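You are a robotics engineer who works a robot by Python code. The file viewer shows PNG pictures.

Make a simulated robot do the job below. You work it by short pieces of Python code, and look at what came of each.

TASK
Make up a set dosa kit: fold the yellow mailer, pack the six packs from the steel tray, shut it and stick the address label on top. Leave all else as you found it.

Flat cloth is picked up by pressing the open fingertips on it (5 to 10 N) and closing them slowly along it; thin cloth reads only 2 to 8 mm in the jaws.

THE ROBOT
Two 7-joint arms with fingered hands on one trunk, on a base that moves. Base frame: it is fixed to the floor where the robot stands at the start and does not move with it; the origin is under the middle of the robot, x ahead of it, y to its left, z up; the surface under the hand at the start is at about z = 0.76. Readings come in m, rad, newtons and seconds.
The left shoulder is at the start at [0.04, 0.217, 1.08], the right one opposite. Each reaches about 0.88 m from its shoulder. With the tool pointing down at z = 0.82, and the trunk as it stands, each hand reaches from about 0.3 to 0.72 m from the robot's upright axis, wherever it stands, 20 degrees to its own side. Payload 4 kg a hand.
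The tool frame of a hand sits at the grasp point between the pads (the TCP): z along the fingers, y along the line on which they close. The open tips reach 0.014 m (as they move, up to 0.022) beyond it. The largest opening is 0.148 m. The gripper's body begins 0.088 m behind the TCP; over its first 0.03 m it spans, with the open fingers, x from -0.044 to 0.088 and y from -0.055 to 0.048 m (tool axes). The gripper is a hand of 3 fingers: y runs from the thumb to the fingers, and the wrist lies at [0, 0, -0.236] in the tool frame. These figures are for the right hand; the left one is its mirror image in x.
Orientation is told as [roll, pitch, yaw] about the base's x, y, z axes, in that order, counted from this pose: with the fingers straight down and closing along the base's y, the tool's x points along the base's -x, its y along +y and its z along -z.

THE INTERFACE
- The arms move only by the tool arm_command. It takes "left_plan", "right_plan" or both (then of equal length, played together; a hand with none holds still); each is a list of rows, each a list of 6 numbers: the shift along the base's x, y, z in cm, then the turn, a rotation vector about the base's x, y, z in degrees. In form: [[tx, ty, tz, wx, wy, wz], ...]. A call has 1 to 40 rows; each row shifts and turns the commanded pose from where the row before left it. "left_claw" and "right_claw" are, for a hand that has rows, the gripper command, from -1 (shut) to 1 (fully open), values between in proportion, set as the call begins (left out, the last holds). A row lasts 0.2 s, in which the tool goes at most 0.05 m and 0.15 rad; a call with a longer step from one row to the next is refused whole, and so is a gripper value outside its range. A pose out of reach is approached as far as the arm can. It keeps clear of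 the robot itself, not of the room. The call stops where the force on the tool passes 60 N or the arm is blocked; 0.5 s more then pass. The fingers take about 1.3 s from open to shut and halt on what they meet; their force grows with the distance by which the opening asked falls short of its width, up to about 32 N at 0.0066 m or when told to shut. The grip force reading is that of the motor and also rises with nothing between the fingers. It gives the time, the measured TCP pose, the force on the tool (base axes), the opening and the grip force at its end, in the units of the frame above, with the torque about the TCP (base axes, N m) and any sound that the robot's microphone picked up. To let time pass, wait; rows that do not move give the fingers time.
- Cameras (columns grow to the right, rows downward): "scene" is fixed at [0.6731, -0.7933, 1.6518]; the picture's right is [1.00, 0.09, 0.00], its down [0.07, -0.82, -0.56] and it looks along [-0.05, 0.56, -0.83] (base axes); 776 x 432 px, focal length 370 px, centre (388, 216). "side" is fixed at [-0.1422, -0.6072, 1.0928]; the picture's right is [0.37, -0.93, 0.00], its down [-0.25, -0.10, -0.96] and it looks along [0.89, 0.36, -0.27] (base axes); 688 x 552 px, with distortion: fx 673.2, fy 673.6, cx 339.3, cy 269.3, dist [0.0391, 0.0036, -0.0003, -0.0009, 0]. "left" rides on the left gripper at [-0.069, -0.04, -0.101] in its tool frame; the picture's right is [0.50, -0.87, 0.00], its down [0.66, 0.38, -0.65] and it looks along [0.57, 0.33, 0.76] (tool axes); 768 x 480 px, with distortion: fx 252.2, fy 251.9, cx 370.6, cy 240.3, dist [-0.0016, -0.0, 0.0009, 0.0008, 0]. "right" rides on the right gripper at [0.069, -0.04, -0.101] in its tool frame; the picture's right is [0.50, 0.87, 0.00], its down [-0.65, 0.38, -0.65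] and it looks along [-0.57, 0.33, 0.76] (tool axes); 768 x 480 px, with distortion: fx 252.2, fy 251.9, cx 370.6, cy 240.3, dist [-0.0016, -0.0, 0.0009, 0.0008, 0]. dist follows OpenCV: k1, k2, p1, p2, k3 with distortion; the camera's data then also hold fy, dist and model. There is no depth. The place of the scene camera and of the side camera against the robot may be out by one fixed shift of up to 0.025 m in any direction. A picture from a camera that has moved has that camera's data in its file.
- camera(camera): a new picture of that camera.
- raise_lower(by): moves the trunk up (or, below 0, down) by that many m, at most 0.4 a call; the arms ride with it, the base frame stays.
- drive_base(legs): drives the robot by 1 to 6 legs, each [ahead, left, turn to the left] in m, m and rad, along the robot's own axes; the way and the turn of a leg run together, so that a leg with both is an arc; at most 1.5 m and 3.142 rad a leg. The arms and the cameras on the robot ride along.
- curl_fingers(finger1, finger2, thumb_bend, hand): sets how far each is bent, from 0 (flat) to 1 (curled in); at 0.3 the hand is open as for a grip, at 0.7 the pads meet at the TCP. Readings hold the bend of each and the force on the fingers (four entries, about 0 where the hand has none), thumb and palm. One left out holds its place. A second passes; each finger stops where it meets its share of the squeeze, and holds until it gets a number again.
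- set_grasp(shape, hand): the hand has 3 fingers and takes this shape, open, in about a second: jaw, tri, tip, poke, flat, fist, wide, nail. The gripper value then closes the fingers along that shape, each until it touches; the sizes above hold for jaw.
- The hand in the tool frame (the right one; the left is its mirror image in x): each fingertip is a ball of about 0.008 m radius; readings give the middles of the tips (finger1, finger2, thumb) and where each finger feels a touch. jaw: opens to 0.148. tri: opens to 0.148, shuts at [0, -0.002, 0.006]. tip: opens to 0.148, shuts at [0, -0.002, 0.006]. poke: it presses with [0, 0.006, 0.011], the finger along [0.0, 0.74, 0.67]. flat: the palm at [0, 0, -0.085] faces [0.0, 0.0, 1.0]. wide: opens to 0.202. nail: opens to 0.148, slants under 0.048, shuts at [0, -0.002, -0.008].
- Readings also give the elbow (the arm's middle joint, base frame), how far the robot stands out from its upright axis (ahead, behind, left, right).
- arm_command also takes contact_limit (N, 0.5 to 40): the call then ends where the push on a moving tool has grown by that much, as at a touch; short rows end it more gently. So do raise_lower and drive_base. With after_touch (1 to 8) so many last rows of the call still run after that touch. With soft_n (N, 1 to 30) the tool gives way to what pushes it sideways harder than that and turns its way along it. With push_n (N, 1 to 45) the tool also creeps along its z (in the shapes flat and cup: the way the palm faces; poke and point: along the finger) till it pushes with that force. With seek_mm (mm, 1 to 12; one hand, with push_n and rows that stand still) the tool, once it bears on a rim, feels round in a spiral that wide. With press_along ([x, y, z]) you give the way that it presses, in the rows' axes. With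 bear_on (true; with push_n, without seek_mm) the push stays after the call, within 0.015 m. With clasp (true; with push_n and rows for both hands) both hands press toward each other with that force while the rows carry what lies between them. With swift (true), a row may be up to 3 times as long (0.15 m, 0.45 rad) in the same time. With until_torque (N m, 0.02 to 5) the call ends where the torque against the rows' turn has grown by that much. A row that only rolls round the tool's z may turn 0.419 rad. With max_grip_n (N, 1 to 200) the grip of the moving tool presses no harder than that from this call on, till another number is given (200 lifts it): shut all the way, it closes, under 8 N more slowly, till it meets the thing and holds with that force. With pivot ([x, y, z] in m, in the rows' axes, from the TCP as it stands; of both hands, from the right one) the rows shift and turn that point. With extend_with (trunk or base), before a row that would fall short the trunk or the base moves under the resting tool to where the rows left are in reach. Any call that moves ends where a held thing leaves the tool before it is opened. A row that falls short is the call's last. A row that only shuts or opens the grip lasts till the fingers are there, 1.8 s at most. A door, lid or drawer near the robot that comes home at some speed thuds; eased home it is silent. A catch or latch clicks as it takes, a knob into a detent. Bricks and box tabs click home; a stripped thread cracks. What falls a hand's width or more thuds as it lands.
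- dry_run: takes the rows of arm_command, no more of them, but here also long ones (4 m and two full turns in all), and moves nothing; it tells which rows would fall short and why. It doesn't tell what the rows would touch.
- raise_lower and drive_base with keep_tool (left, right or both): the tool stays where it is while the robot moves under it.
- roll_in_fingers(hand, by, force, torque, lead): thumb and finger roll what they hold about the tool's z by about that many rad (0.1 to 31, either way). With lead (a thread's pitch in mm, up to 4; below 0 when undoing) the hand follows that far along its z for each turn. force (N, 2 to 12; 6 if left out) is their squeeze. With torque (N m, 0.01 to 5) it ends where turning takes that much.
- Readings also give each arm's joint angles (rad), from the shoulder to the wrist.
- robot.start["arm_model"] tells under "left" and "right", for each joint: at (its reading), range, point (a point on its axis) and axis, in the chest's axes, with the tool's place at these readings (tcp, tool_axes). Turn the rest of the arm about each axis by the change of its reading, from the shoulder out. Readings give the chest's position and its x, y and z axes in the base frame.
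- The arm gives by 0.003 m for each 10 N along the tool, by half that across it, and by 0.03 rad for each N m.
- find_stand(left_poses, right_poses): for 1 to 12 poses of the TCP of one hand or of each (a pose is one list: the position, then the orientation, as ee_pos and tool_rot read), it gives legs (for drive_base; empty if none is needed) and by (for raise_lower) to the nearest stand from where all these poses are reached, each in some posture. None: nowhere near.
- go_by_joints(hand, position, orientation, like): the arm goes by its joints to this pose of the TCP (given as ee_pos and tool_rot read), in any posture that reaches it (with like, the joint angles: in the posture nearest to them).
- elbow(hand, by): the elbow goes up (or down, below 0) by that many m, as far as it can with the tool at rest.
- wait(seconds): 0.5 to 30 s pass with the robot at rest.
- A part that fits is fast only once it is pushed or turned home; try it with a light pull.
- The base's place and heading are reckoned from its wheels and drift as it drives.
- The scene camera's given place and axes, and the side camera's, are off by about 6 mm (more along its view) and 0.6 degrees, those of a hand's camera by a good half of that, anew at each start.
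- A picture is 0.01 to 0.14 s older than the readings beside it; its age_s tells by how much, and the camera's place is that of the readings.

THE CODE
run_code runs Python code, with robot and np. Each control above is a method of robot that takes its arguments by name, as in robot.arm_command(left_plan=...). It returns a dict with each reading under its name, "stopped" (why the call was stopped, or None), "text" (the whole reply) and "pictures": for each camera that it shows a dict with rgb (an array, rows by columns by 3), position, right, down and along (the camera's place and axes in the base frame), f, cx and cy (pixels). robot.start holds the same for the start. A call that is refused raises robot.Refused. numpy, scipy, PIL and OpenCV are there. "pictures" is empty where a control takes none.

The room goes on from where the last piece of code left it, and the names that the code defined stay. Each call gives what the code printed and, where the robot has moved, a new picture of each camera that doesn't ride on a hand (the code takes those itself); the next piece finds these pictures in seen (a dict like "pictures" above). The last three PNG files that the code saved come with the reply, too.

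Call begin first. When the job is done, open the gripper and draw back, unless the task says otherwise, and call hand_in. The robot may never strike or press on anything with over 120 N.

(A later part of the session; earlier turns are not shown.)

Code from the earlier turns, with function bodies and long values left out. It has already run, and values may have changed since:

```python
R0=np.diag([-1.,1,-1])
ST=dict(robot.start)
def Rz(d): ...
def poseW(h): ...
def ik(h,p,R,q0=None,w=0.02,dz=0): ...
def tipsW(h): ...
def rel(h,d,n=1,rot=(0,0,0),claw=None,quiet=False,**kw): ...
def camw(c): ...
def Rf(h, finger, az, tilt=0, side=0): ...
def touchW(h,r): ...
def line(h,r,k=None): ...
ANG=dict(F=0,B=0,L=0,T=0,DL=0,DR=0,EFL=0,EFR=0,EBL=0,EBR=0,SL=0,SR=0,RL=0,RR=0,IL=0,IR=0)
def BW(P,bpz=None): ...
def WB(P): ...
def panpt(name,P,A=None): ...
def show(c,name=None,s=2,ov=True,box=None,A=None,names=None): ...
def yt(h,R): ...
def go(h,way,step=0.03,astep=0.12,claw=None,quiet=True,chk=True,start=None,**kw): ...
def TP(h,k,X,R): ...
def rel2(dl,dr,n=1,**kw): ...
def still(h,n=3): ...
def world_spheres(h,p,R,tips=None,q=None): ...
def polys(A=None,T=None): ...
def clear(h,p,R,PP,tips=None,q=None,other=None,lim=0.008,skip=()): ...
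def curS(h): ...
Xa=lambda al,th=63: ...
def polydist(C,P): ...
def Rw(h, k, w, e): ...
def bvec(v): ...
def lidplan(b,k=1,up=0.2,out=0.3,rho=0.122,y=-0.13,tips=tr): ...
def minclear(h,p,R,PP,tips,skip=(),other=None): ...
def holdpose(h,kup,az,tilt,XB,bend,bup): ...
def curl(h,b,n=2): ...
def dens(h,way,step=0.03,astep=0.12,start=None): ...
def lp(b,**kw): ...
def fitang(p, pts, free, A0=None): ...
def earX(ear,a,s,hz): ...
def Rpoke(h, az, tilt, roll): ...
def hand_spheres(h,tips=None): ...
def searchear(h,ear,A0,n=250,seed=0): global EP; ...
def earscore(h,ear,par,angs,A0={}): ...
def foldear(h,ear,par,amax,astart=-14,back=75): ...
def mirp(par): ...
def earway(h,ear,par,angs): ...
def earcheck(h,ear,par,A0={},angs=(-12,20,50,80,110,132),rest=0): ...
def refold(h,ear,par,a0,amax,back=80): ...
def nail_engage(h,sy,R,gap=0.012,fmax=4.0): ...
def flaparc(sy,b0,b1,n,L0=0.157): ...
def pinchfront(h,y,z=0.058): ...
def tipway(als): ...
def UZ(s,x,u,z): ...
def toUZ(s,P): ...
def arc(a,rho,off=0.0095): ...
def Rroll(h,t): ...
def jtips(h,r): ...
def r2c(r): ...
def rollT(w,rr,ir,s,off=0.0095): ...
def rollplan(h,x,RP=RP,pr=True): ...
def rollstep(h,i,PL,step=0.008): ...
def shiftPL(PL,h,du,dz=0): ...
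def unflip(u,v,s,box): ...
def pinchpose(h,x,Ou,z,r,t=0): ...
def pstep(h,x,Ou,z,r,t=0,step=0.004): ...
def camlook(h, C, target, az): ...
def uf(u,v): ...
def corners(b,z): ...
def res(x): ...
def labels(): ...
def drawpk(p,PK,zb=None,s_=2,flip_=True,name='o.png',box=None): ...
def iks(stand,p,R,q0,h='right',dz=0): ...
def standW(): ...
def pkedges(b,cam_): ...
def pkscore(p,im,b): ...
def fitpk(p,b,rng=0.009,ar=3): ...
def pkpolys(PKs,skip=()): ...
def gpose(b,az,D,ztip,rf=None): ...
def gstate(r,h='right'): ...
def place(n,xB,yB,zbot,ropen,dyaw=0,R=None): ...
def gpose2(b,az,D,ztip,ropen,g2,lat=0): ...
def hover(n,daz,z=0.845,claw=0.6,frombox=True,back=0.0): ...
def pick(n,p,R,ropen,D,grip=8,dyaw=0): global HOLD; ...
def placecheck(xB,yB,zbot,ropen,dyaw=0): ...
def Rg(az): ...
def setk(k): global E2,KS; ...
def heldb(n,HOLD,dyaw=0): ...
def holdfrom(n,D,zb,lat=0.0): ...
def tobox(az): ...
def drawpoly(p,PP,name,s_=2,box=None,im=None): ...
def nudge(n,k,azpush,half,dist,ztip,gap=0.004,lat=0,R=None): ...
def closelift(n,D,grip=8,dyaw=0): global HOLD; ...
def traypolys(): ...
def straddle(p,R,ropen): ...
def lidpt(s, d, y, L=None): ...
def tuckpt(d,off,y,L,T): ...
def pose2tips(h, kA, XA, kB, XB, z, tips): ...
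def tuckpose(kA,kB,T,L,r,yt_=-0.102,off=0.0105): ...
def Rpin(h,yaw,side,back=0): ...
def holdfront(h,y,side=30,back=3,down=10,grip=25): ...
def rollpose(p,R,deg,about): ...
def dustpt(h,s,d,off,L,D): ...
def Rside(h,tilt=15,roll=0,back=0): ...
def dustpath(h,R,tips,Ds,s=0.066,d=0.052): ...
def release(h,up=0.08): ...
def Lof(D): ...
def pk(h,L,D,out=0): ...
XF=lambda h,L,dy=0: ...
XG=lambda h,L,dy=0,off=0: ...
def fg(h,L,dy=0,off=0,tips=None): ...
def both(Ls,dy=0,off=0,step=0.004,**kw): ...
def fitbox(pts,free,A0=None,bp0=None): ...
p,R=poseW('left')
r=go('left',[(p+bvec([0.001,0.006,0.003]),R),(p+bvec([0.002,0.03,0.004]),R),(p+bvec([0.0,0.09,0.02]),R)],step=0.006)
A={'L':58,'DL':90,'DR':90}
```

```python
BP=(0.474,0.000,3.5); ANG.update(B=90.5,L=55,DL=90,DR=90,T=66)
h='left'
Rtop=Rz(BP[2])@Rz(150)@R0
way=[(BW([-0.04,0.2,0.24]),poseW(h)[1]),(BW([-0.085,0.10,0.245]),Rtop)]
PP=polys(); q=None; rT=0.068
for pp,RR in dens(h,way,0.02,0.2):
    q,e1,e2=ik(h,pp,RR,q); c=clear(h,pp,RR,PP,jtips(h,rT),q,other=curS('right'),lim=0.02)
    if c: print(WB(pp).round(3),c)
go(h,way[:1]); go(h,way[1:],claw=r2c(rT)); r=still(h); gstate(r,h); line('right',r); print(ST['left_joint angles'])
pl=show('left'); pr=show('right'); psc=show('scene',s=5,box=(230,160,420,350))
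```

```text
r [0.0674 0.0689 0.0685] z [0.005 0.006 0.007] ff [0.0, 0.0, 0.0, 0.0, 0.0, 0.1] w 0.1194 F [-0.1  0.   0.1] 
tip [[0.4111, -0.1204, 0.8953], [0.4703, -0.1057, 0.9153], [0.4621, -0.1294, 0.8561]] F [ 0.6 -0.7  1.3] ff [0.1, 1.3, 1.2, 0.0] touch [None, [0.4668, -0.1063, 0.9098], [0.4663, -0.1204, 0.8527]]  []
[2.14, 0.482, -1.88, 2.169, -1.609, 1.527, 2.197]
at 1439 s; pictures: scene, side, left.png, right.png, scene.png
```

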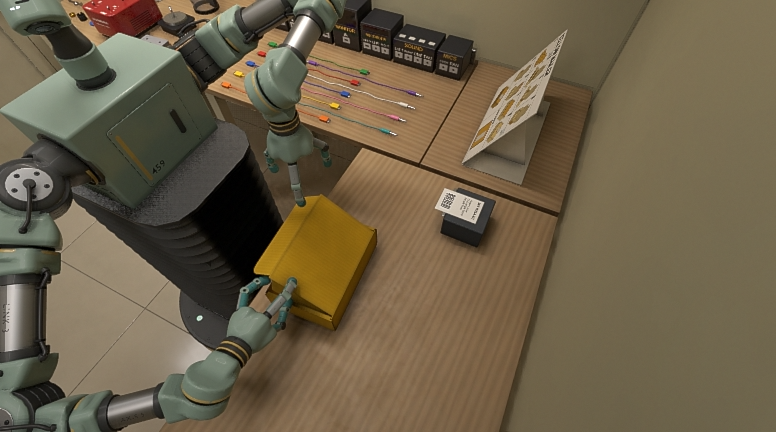

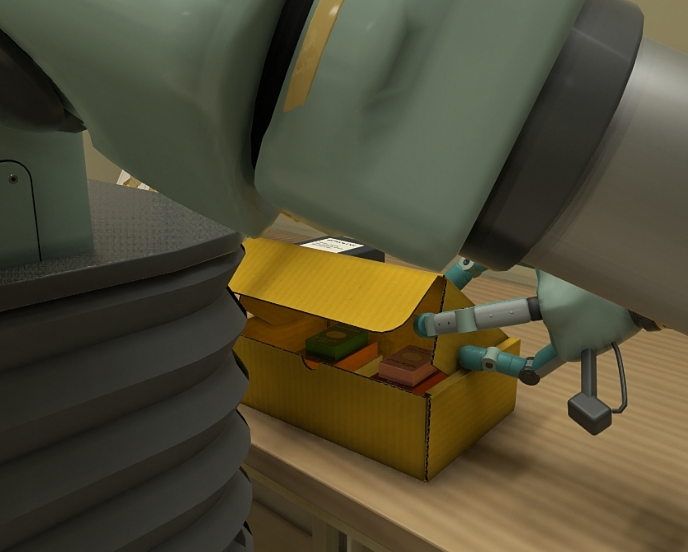

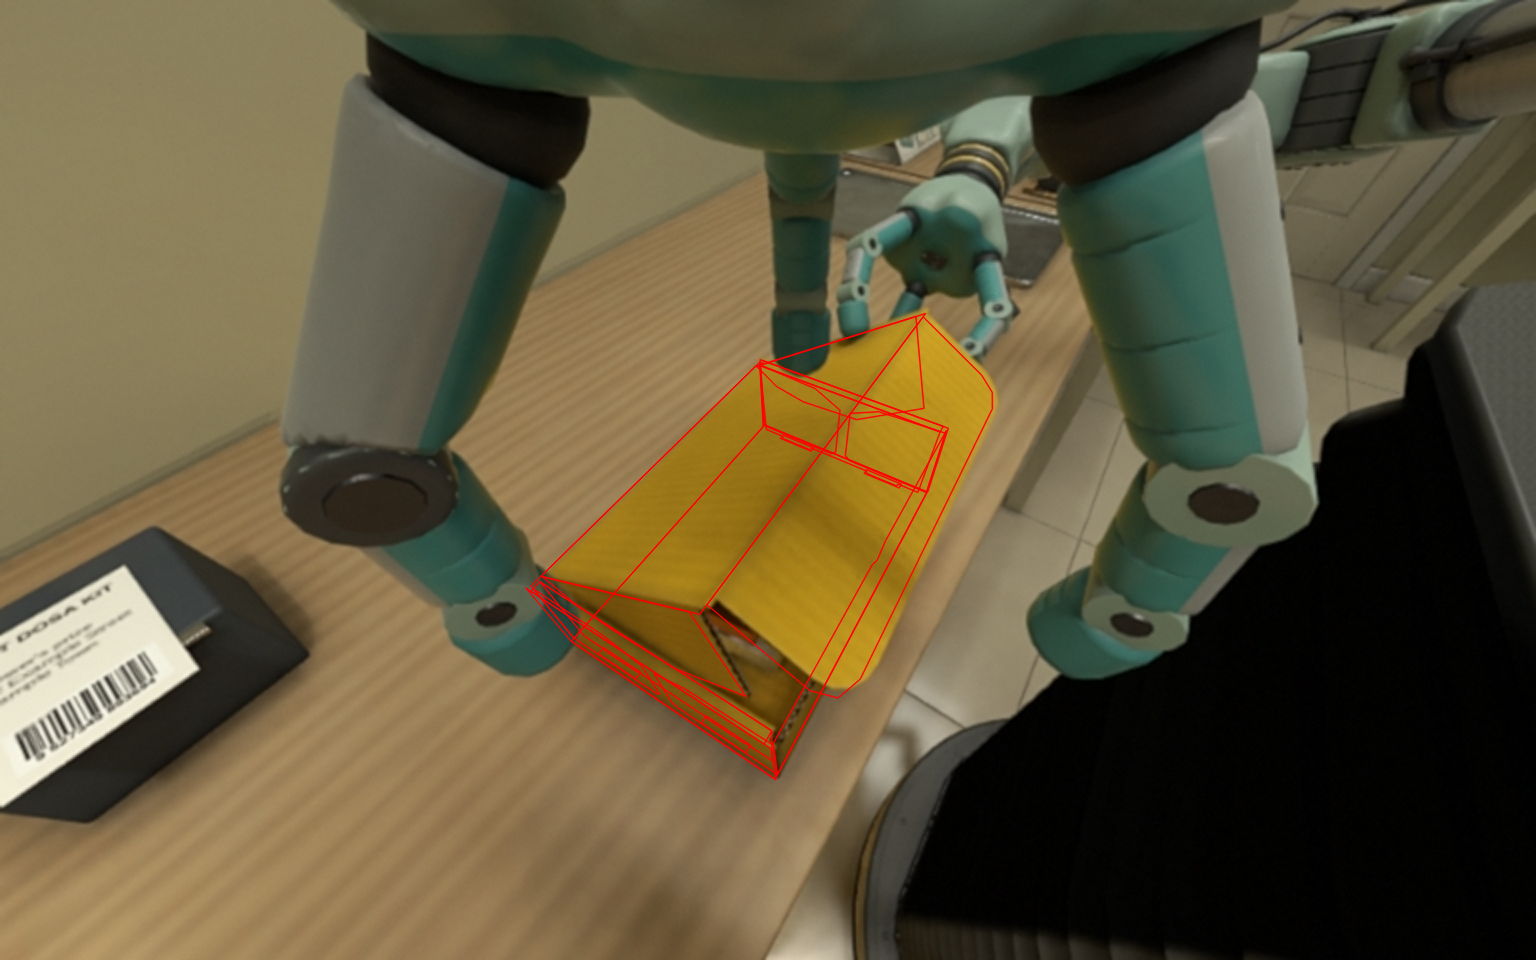

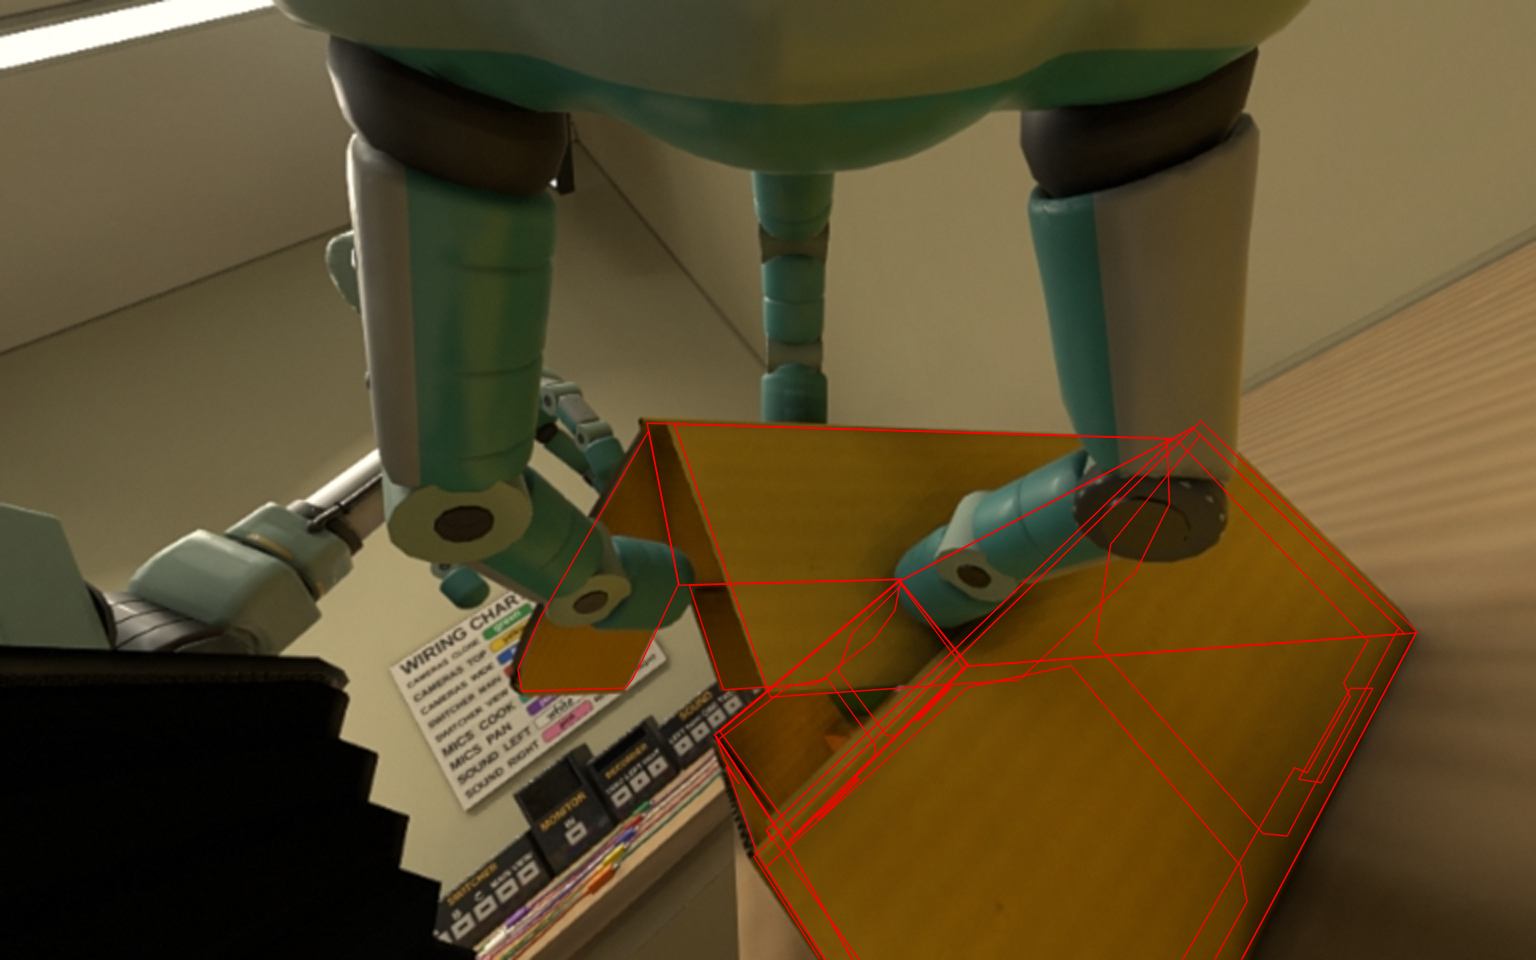

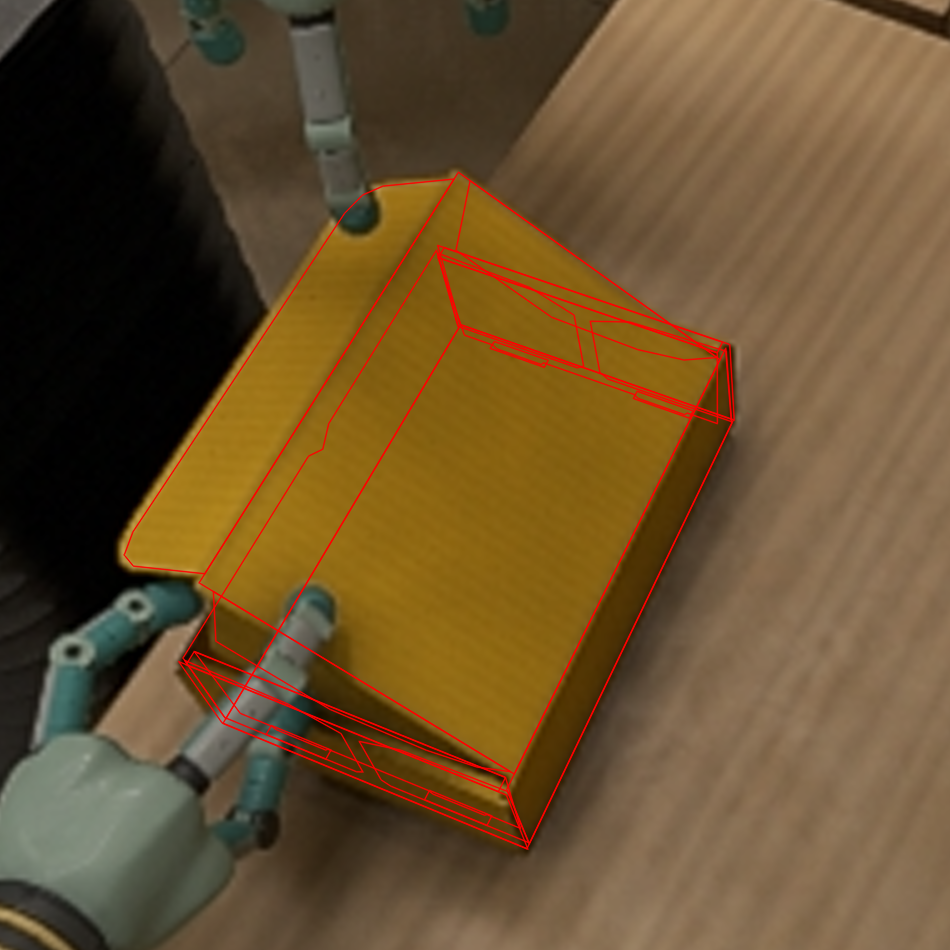

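```python
BP=(0.4735,-0.0015,3.3); ANG.update(B=90.5,L=54.5,T=65)
YT=-0.022
def toppose(th,T,d,y=None,B=None,off=0.0095,tips=None,lift=0):
    y=YT if y is None else y; B=ANG['B'] if B is None else B; L=180-B-th
    tips=[np.array(t) for t in (ST['left_fingertips'] if tips is None else tips)]
    a=tips[0]; m=(tips[1]+tips[2])/2; D=np.linalg.norm(m-a)
    XT=panpt('T',[(0.326+d,y,-off)],{'L':L,'T':T,'B':B})[0]
    ss=np.linspace(0.03,0.15,241); XL=panpt('L',np.c_[0.162+ss,np.full(241,y),np.full(241,-0.0095)],{'L':L,'B':B})
    i=np.argmin(np.abs(np.linalg.norm(XL-XT,axis=1)-D))
    e=bvec((XL[i]-XT)/np.linalg.norm(XL[i]-XT)); yv=bvec([0,1,0])
    et=(m-a)/D; yt_=tips[2]-tips[1]; yt_=yt_-et*(et@yt_); yt_/=np.linalg.norm(yt_)
    R=np.stack([e,yv,np.cross(e,yv)],1)@np.stack([et,yt_,np.cross(et,yt_)],1).T
    return BW(XT)-R@a+[0,0,lift],R,ss[i],{'L':L,'T':T,'B':B}
q=None
for th,T,d,B,lift in [(35,65,0.048,90.5,0.03),(35,65,0.048,90.5,0.004),(34,65,0.048,90.5,0),(30,68,0.048,90.5,0),(29,80,0.046,89.5,0),(28.5,92,0.044,88.5,0),(28,103,0.043,88,0),(24,103,0.043,88,0),(20,102,0.042,88,0)]:
    p,R,s,A=toppose(th,T,d,B=B,lift=lift); q,e1,e2=ik('left',p,R,q)
    print(th,T,'s',round(s,3),WB(p).round(3),'z',R[:,2].round(2),q.round(2),round(e1,4),'edge',panpt('T',[(0.396,0)],A)[0].round(4),clear('left',p,R,polys(A),None,q,other=curS('right') if th>33 else None,lim=0.008))
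# backstop: right hand from the side, finger k behind the back wall
def backstop(k,rad_deg,tilt,back,X):
    w=bvec(Rz(back)@np.array([0,-np.cos(np.radians(tilt)),np.sin(np.radians(tilt))]))
    R=Rw('right',k,w,bvec([np.cos(np.radians(rad_deg)),0,np.sin(np.radians(rad_deg))]))
    return TP('right',k,BW(X),R)
print(yt('right',poseW('right')[1]))
pT,RT,_,AT=toppose(28,103,0.043,B=88); ST_L=world_spheres('left',pT,RT,None,ik('left',pT,RT)[0])
for k,rd,tilt,back in [(2,-120,20,15),(2,-130,25,20),(2,-140,20,25),(2,-150,20,25),(0,180,20,25),(0,-150,20,25)]:
    p,R=backstop(k,rd,tilt,back,[0.0975,-0.100,0.04]); q,e1,e2=ik('right',p,R)
    print(k,rd,tilt,back,round(yt('right',R)[0]),q.round(2),round(e1,4),clear('right',p,R,polys(AT),None,q,other=ST_L,lim=0.012))
```

```text
35 65 s 0.104 [-0.029 -0.022  0.185] z [-0.09  0.   -1.  ] [ 1.92  0.11 -1.91  1.66 -1.58  1.52  2.05] 0.0 edge [-0.1111  0.      0.1366] 
35 65 s 0.104 [-0.029 -0.022  0.159] z [-0.09  0.   -1.  ] [ 1.88  0.11 -1.93  1.67 -1.61  1.48  2.09] 0.0 edge [-0.1111  0.      0.1366] f1tip/L 4, f2tip/L 4, f0tip/T 4, f1dist/other 4, f1tip/other 5
34 65 s 0.104 [-0.031 -0.022  0.153] z [-0.08  0.   -1.  ] [ 1.87  0.11 -1.93  1.69 -1.64  1.46  2.12] 0.0 edge [-0.1121  0.      0.1332] f0tip/T 1, f1tip/L 1, f2tip/L 1, f1dist/other 4, f0dist/T 5, f1dist/L 5, f2dist/L 5
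30 68 s 0.102 [-0.035 -0.022  0.143] z [ 0.01  0.01 -1.  ] [ 1.88  0.1  -1.95  1.78 -1.73  1.41  2.26] 0.0 edge [-0.1134  0.      0.1164] f0tip/T 1, f1tip/L 1, f2tip/L 1, f0dist/T 4, f1dist/L 5, f2dist/L 5
29 80 s 0.095 [-0.028 -0.022  0.136] z [ 0.06  0.01 -1.  ] [ 1.88  0.1  -1.97  1.8  -1.79  1.38  2.31] 0.0 edge [-0.1023  0.      0.1026] f0tip/T 1, f1tip/L 1, f2tip/L 1, f0dist/T 4, f1dist/L 5, f2dist/L 5
28.5 92 s 0.086 [-0.019 -0.022  0.131] z [ 0.08  0.01 -1.  ] [ 1.87  0.09 -1.98  1.78 -1.81  1.37  2.31] 0.0 edge [-0.0888  0.      0.0931] f0tip/T 1, f1tip/L 1, f2tip/L 1, f0dist/T 3, f1dist/L 5, f2dist/L 5
28 103 s 0.078 [-0.011 -0.022  0.126] z [ 0.08  0.01 -1.  ] [ 1.86  0.09 -1.99  1.76 -1.81  1.37  2.29] 0.0 edge [-0.0757  0.      0.0868] f0tip/T 1, f1tip/L 1, f2tip/L 1, f0dist/T 2, f1dist/L 5, f2dist/L 5
24 103 s 0.078 [-0.014 -0.022  0.119] z [ 0.15  0.02 -0.99] [ 1.86  0.08 -2.01  1.83 -1.91  1.34  2.42] 0.0 edge [-0.076   0.      0.0754] f0tip/T 1, f1tip/L 1, f2tip/L 1, f0dist/T 2, f1dist/L 5, f2dist/L 5
20 102 s 0.078 [-0.017 -0.022  0.112] z [ 0.21  0.02 -0.98] [ 1.86  0.07 -2.03  1.88 -2.    1.34  2.52] 0.0 edge [-0.0766  0.      0.0642] f0tip/T 1, f1tip/L 1, f2tip/L 1, f0dist/T 2, f1dist/L 5, f2dist/L 5, f0tip/F 7
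(np.float64(27.110275311332174), array([1.2027, 0.154 , 0.    ]))
2 -120 20 15 -14 [ 1.2   0.22 -1.43  0.19 -1.33  2.16  0.94] 0.0005 f2mid/EBR 1, f2mid/B 1, f2dist/B 2, f2mid/SR 2, f2tip/B 3, f2dist/EBR 5, f2dist/SR 7
2 -130 25 20 -22 [ 1.25  0.19 -1.66  0.19 -1.19  2.11  1.16] 0.0024 f2mid/EBR 1, f2mid/B 1, f2dist/B 2, f2mid/SR 2, f2tip/B 3, f2dist/EBR 5, f2dist/SR 7
2 -140 20 25 -26 [ 1.26  0.19 -1.95  0.19 -0.87  2.09  1.27] 0.0074 f2dist/B 2, f2mid/EBR 2, f2mid/B 2, f2tip/B 3, f2mid/SR 3, f2dist/EBR 5, f2dist/SR 7
2 -150 20 25 -38 [ 1.26  0.19 -2.01  0.19 -0.79  2.05  1.48] 0.0083 f2mid/EBR 1, f2mid/B 1, f2dist/B 1, f2mid/SR 2, f2tip/B 3, f2dist/EBR 4, f2dist/SR 7
0 180 20 25 49 [ 1.22  0.2  -1.75  0.19 -1.01  1.98 -0.  ] 0.0103 f2mid/table -11, cam/table -9, f2dist/table -9, f2tip/table -5, f2prox/table -3, f0mid/B -1, f0mid/EBR -1
0 -150 20 25 82 [ 1.23  0.2  -1.6   0.19 -1.2   2.07 -0.58] 0.0085 cam/table -7, f0mid/EBR 2, f0mid/B 2, f0dist/B 2, f0mid/SR 3, f0tip/B 3, f0dist/EBR 5
at 1439 s; pictures: none, as the robot has not moved
```

```python
def backstop(tilt,X): return TP('right',1,BW(X),Rf('right',1,90+BP[2]-10,-tilt))
for tilt in (15,25):
    p,R=backstop(tilt,[0.0985,-0.112,0.05]); q,e1,e2=ik('right',p,R)
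    print(tilt,round(yt('right',R)[0]),q.round(2),round(e1,4),clear('right',p,R,polys(AT),None,q,other=ST_L,lim=0.012))
YT=-0.018
p,R,s,A=toppose(35,65,0.048,lift=0.05); pS,RS_,_,_=toppose(35,65,0.048,lift=0.007)
PP=polys(); q=None; bad=False
for pp,RR in dens('left',[(p+[0,0,0.02],R),(pS,RS_)],0.01,0.2):
    q,e1,e2=ik('left',pp,RR,q); c=clear('left',pp,RR,PP,None,q,other=curS('right'),lim=0.004)
    if c: print(WB(pp).round(3),c); bad=True
if not bad:
    go('left',[(p+[0,0,0.02],R)]); r=go('left',[(pS,RS_)],step=0.008)
    for i in range(8):
        r=rel('left',[0,0,-0.002],n=1,quiet=True); r=still('left',1)
        fl=r['left_finger forces']; fr=r['right_finger forces']; print(i,WB(tipsW('left')).round(4).tolist(),fl[:2]+fl[4:5],fr[:2]+fr[4:5])
        if fl[1]+fl[4]>0.9 and fr[1]<0.4: break
pl=show('left'); pr=show('right'); psc=show('scene',s=5,box=(230,160,420,350))
```

```text
15 53 [ 1.38  0.62 -1.59  1.48 -1.98  1.43  1.08] 0.0 f1mid/B 2, f1mid/L 2, f1dist/B 3, f1tip/B 3, f1dist/L 8, f1mid/DR 8, f1tip/EBR 9
25 53 [ 1.27  0.69 -1.48  1.48 -1.87  1.32  1.  ] 0.0 f1mid/B 1, f1mid/L 1, f1dist/B 3, f1tip/B 3, f1mid/DR 5, f1dist/L 7, f1mid/EBR 8
0 [[-0.0964, -0.0168, 0.1582], [0.0046, -0.0767, 0.1473], [0.0044, 0.0425, 0.1478]] [0.0, 0.0, 0.1] [0.0, 1.0, 0.9]
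1 [[-0.0966, -0.0167, 0.158], [0.0044, -0.0767, 0.1471], [0.0042, 0.0425, 0.1476]] [0.0, 0.4, 0.0] [0.1, 1.0, 0.9]
2 [[-0.0973, -0.0178, 0.1555], [0.0033, -0.0774, 0.1448], [0.0035, 0.0416, 0.1452]] [0.0, 1.5, 0.0] [0.0, 0.3, 1.0]
at 1446 s; pictures: scene, side, left.png, right.png, scene.png
```

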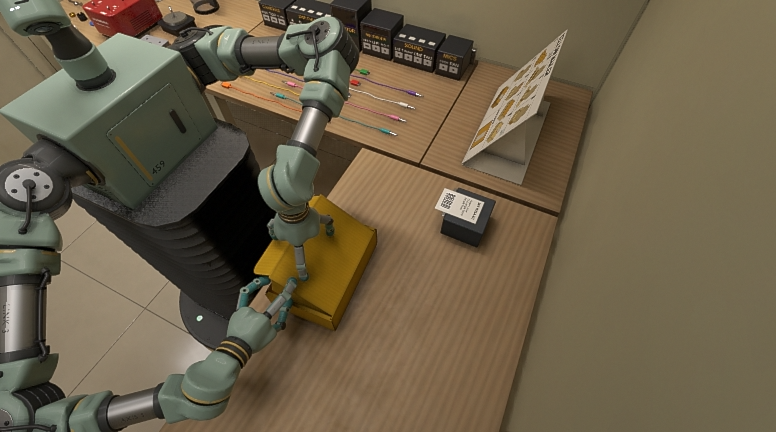

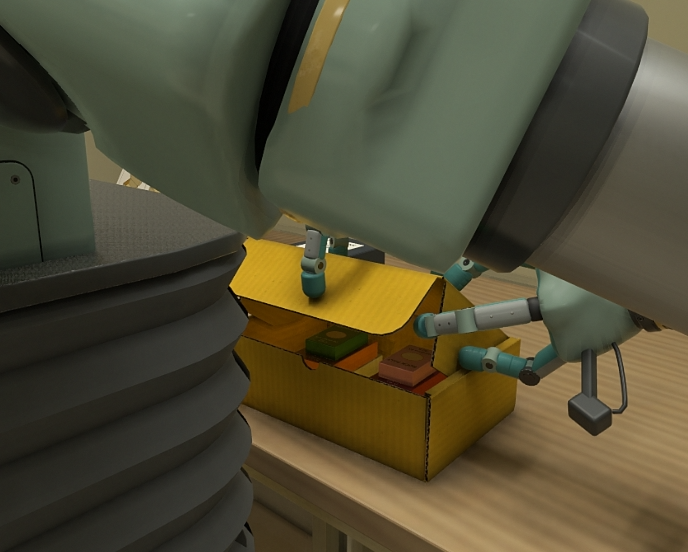

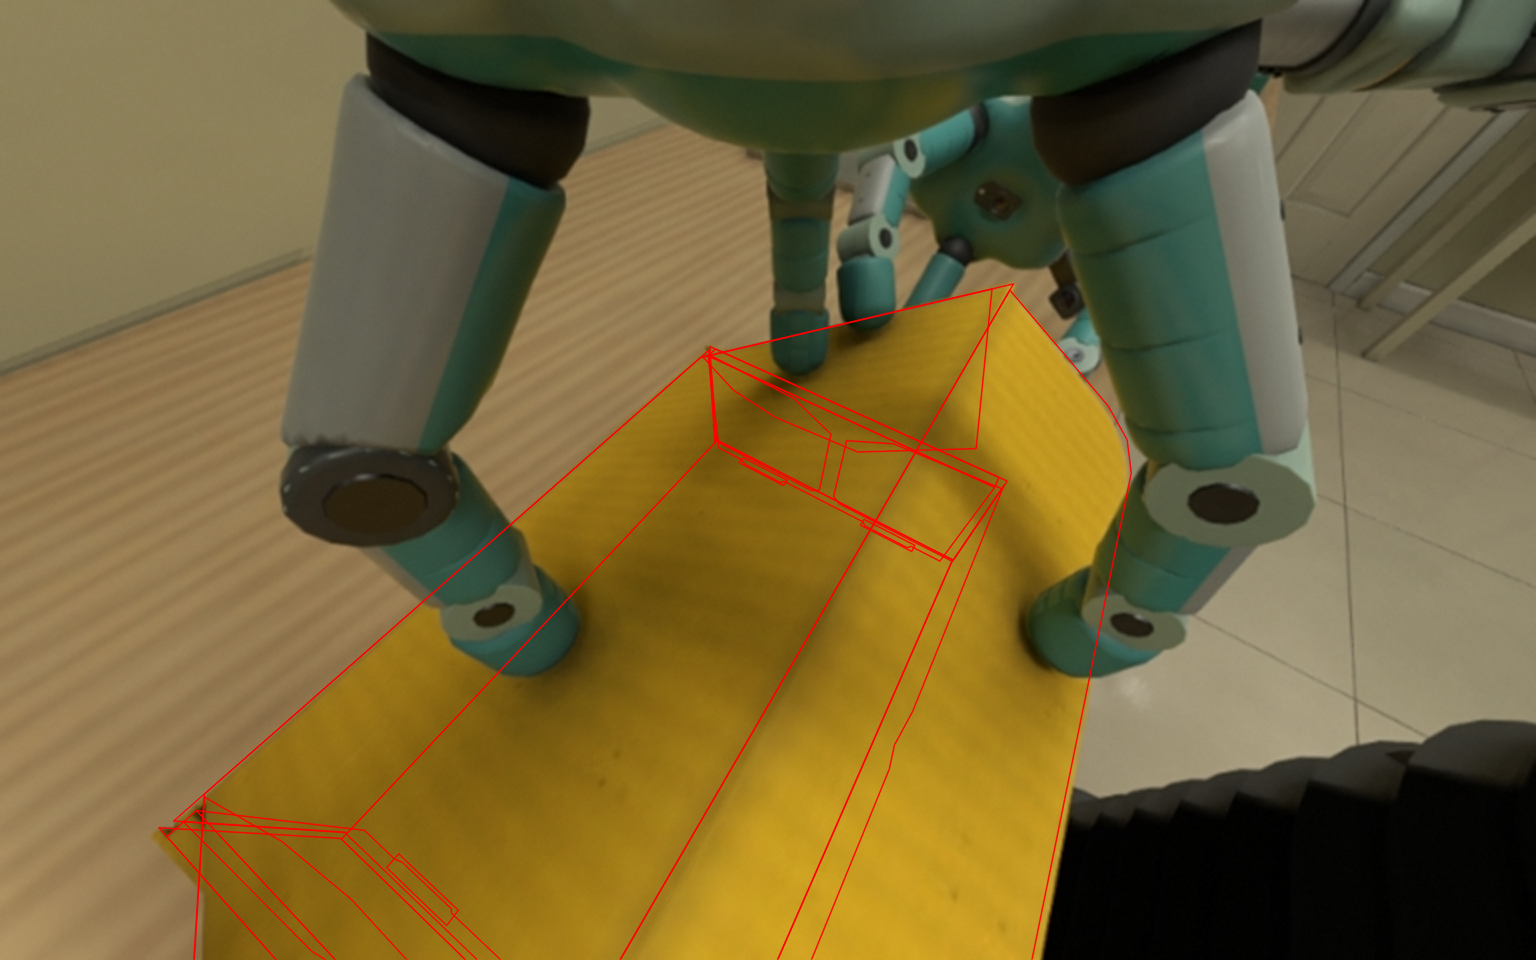

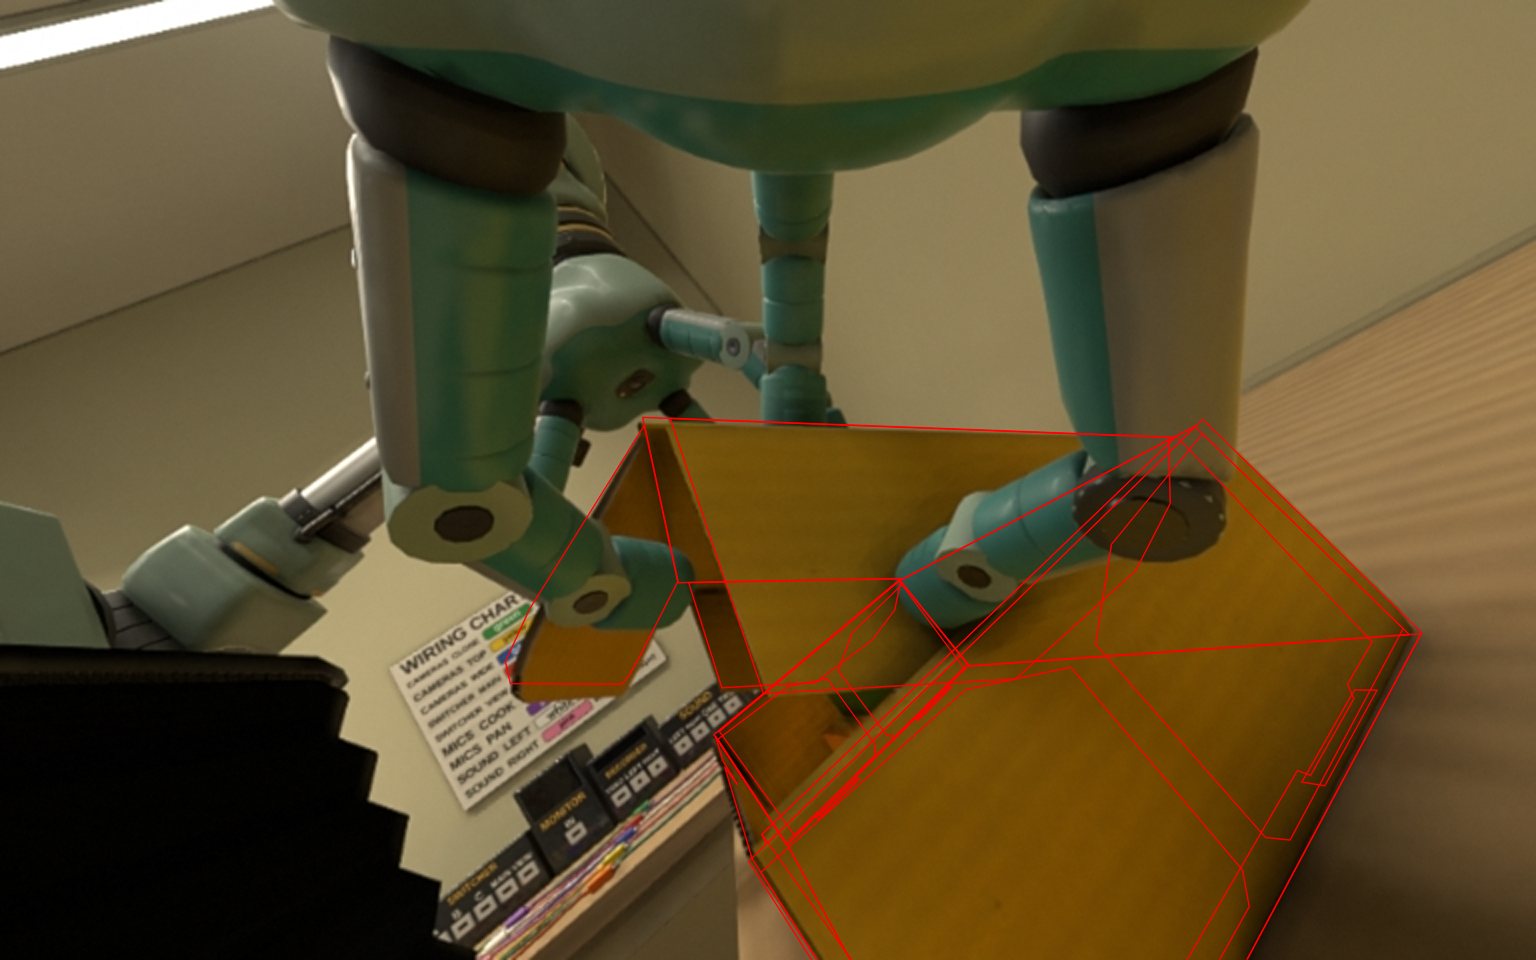

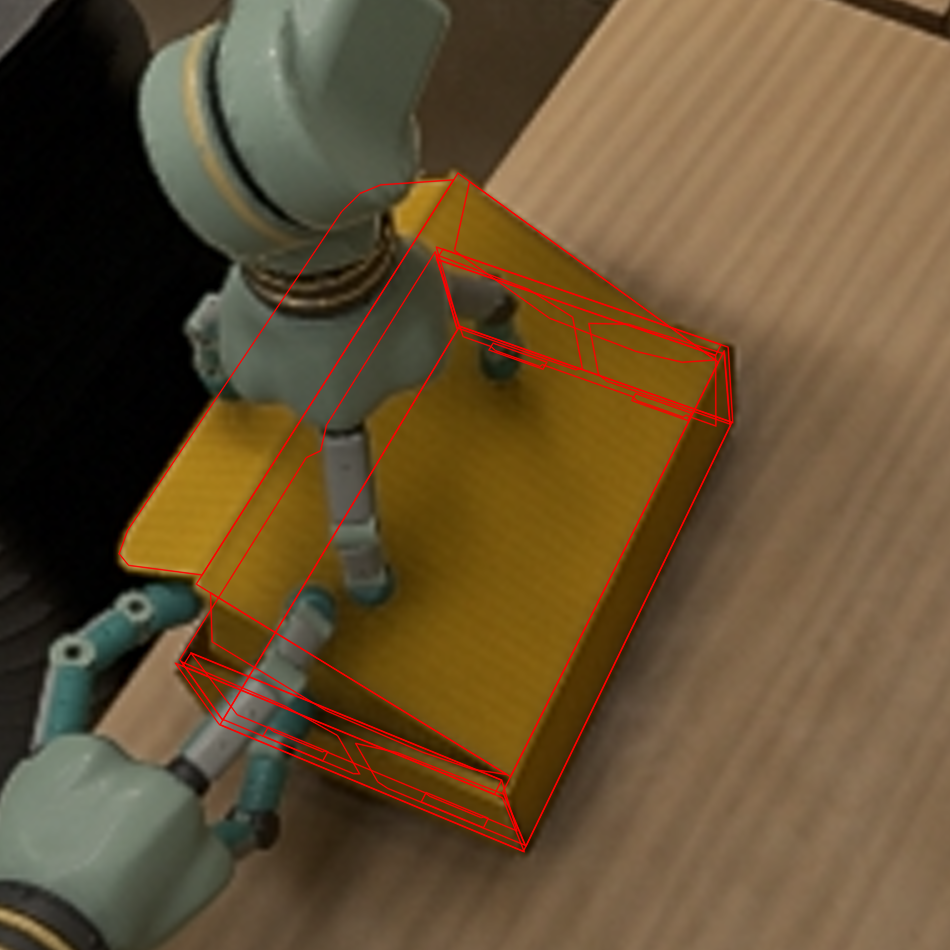

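```python
BP=(0.474,-0.001,3.4)
p,R=poseW('right')
r=go('right',[(p+bvec([0.001,-0.008,0.002]),R),(p+bvec([0.002,-0.035,0.003]),R),(p+bvec([0.0,-0.09,0.015]),R)],step=0.006); line('right',r); line('left',r)
pb,Rb=backstop(15,[0.112,-0.112,0.05])
way=[(BW([0.11,-0.21,0.13]),Rb),(pb+[0,0,0.03]+bvec([0.005,-0.02,0]),Rb),(pb,Rb)]
PP=polys(); q=None; bad=False
for pp,RR in dens('right',way,0.015,0.15):
    q,e1,e2=ik('right',pp,RR,q); c=clear('right',pp,RR,PP,None,q,other=curS('left'),lim=0.010)
    if c: print(WB(pp).round(3),c); bad=True
if not bad:
    go('right',way,step=0.02)
    for i in range(10):
        r=rel('right',bvec([-0.002,0,0]),n=1,quiet=True); r=still('right',1); f=r['right_finger forces'][1]; t=touchW('right',r)
        print(WB(tipsW('right')[1]).round(4),f,None if t is None or t[1] is None else WB(t[1]).round(4))
        if f>0.3: break
    line('left',r)
pr=show('right'); psd=show('side',s=3,box=(200,150,660,500)); psc=show('scene',s=5,box=(230,160,420,350))
```

```text
tip [[0.4148, -0.2091, 0.9121], [0.4742, -0.1948, 0.9327], [0.4658, -0.218, 0.8728]] F [ 0.  -0.4 -0.5] ff [0.0, 0.0, 0.1, 0.0] touch None  []
tip [[0.3775, -0.0251, 0.9162], [0.4816, -0.0784, 0.9056], [0.4744, 0.0404, 0.9061]] F [ 1.5 -0.8  0.3] ff [0.0, 1.9, 0.1, 0.1] touch [None, [0.4795, -0.0838, 0.8975], None]  []
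[ 0.11   -0.1121  0.0481] 0.0 None
[ 0.1106 -0.1125  0.0488] 0.0 None
[ 0.1081 -0.113   0.0487] 0.0 None
[ 0.1044 -0.1122  0.0479] 0.0 None
[ 0.1037 -0.1127  0.0487] 0.0 None
[ 0.1006 -0.1113  0.0488] 0.1 None
[ 0.1002 -0.1124  0.048 ] 0.0 None
[ 0.0972 -0.1141  0.0478] 0.1 None
[ 0.0956 -0.1133  0.0479] 0.1 None
[ 0.0933 -0.1124  0.0468] 0.2 None
tip [[0.3776, -0.0253, 0.9165], [0.4814, -0.0777, 0.9057], [0.4746, 0.0401, 0.906]] F [-0.1 -0.2  0.7] ff [0.1, 0.4, 0.0, 0.1] touch [None, [0.4788, -0.0845, 0.8975], None]  []
at 1465 s; pictures: scene, side, right.png, side.png, scene.png
```

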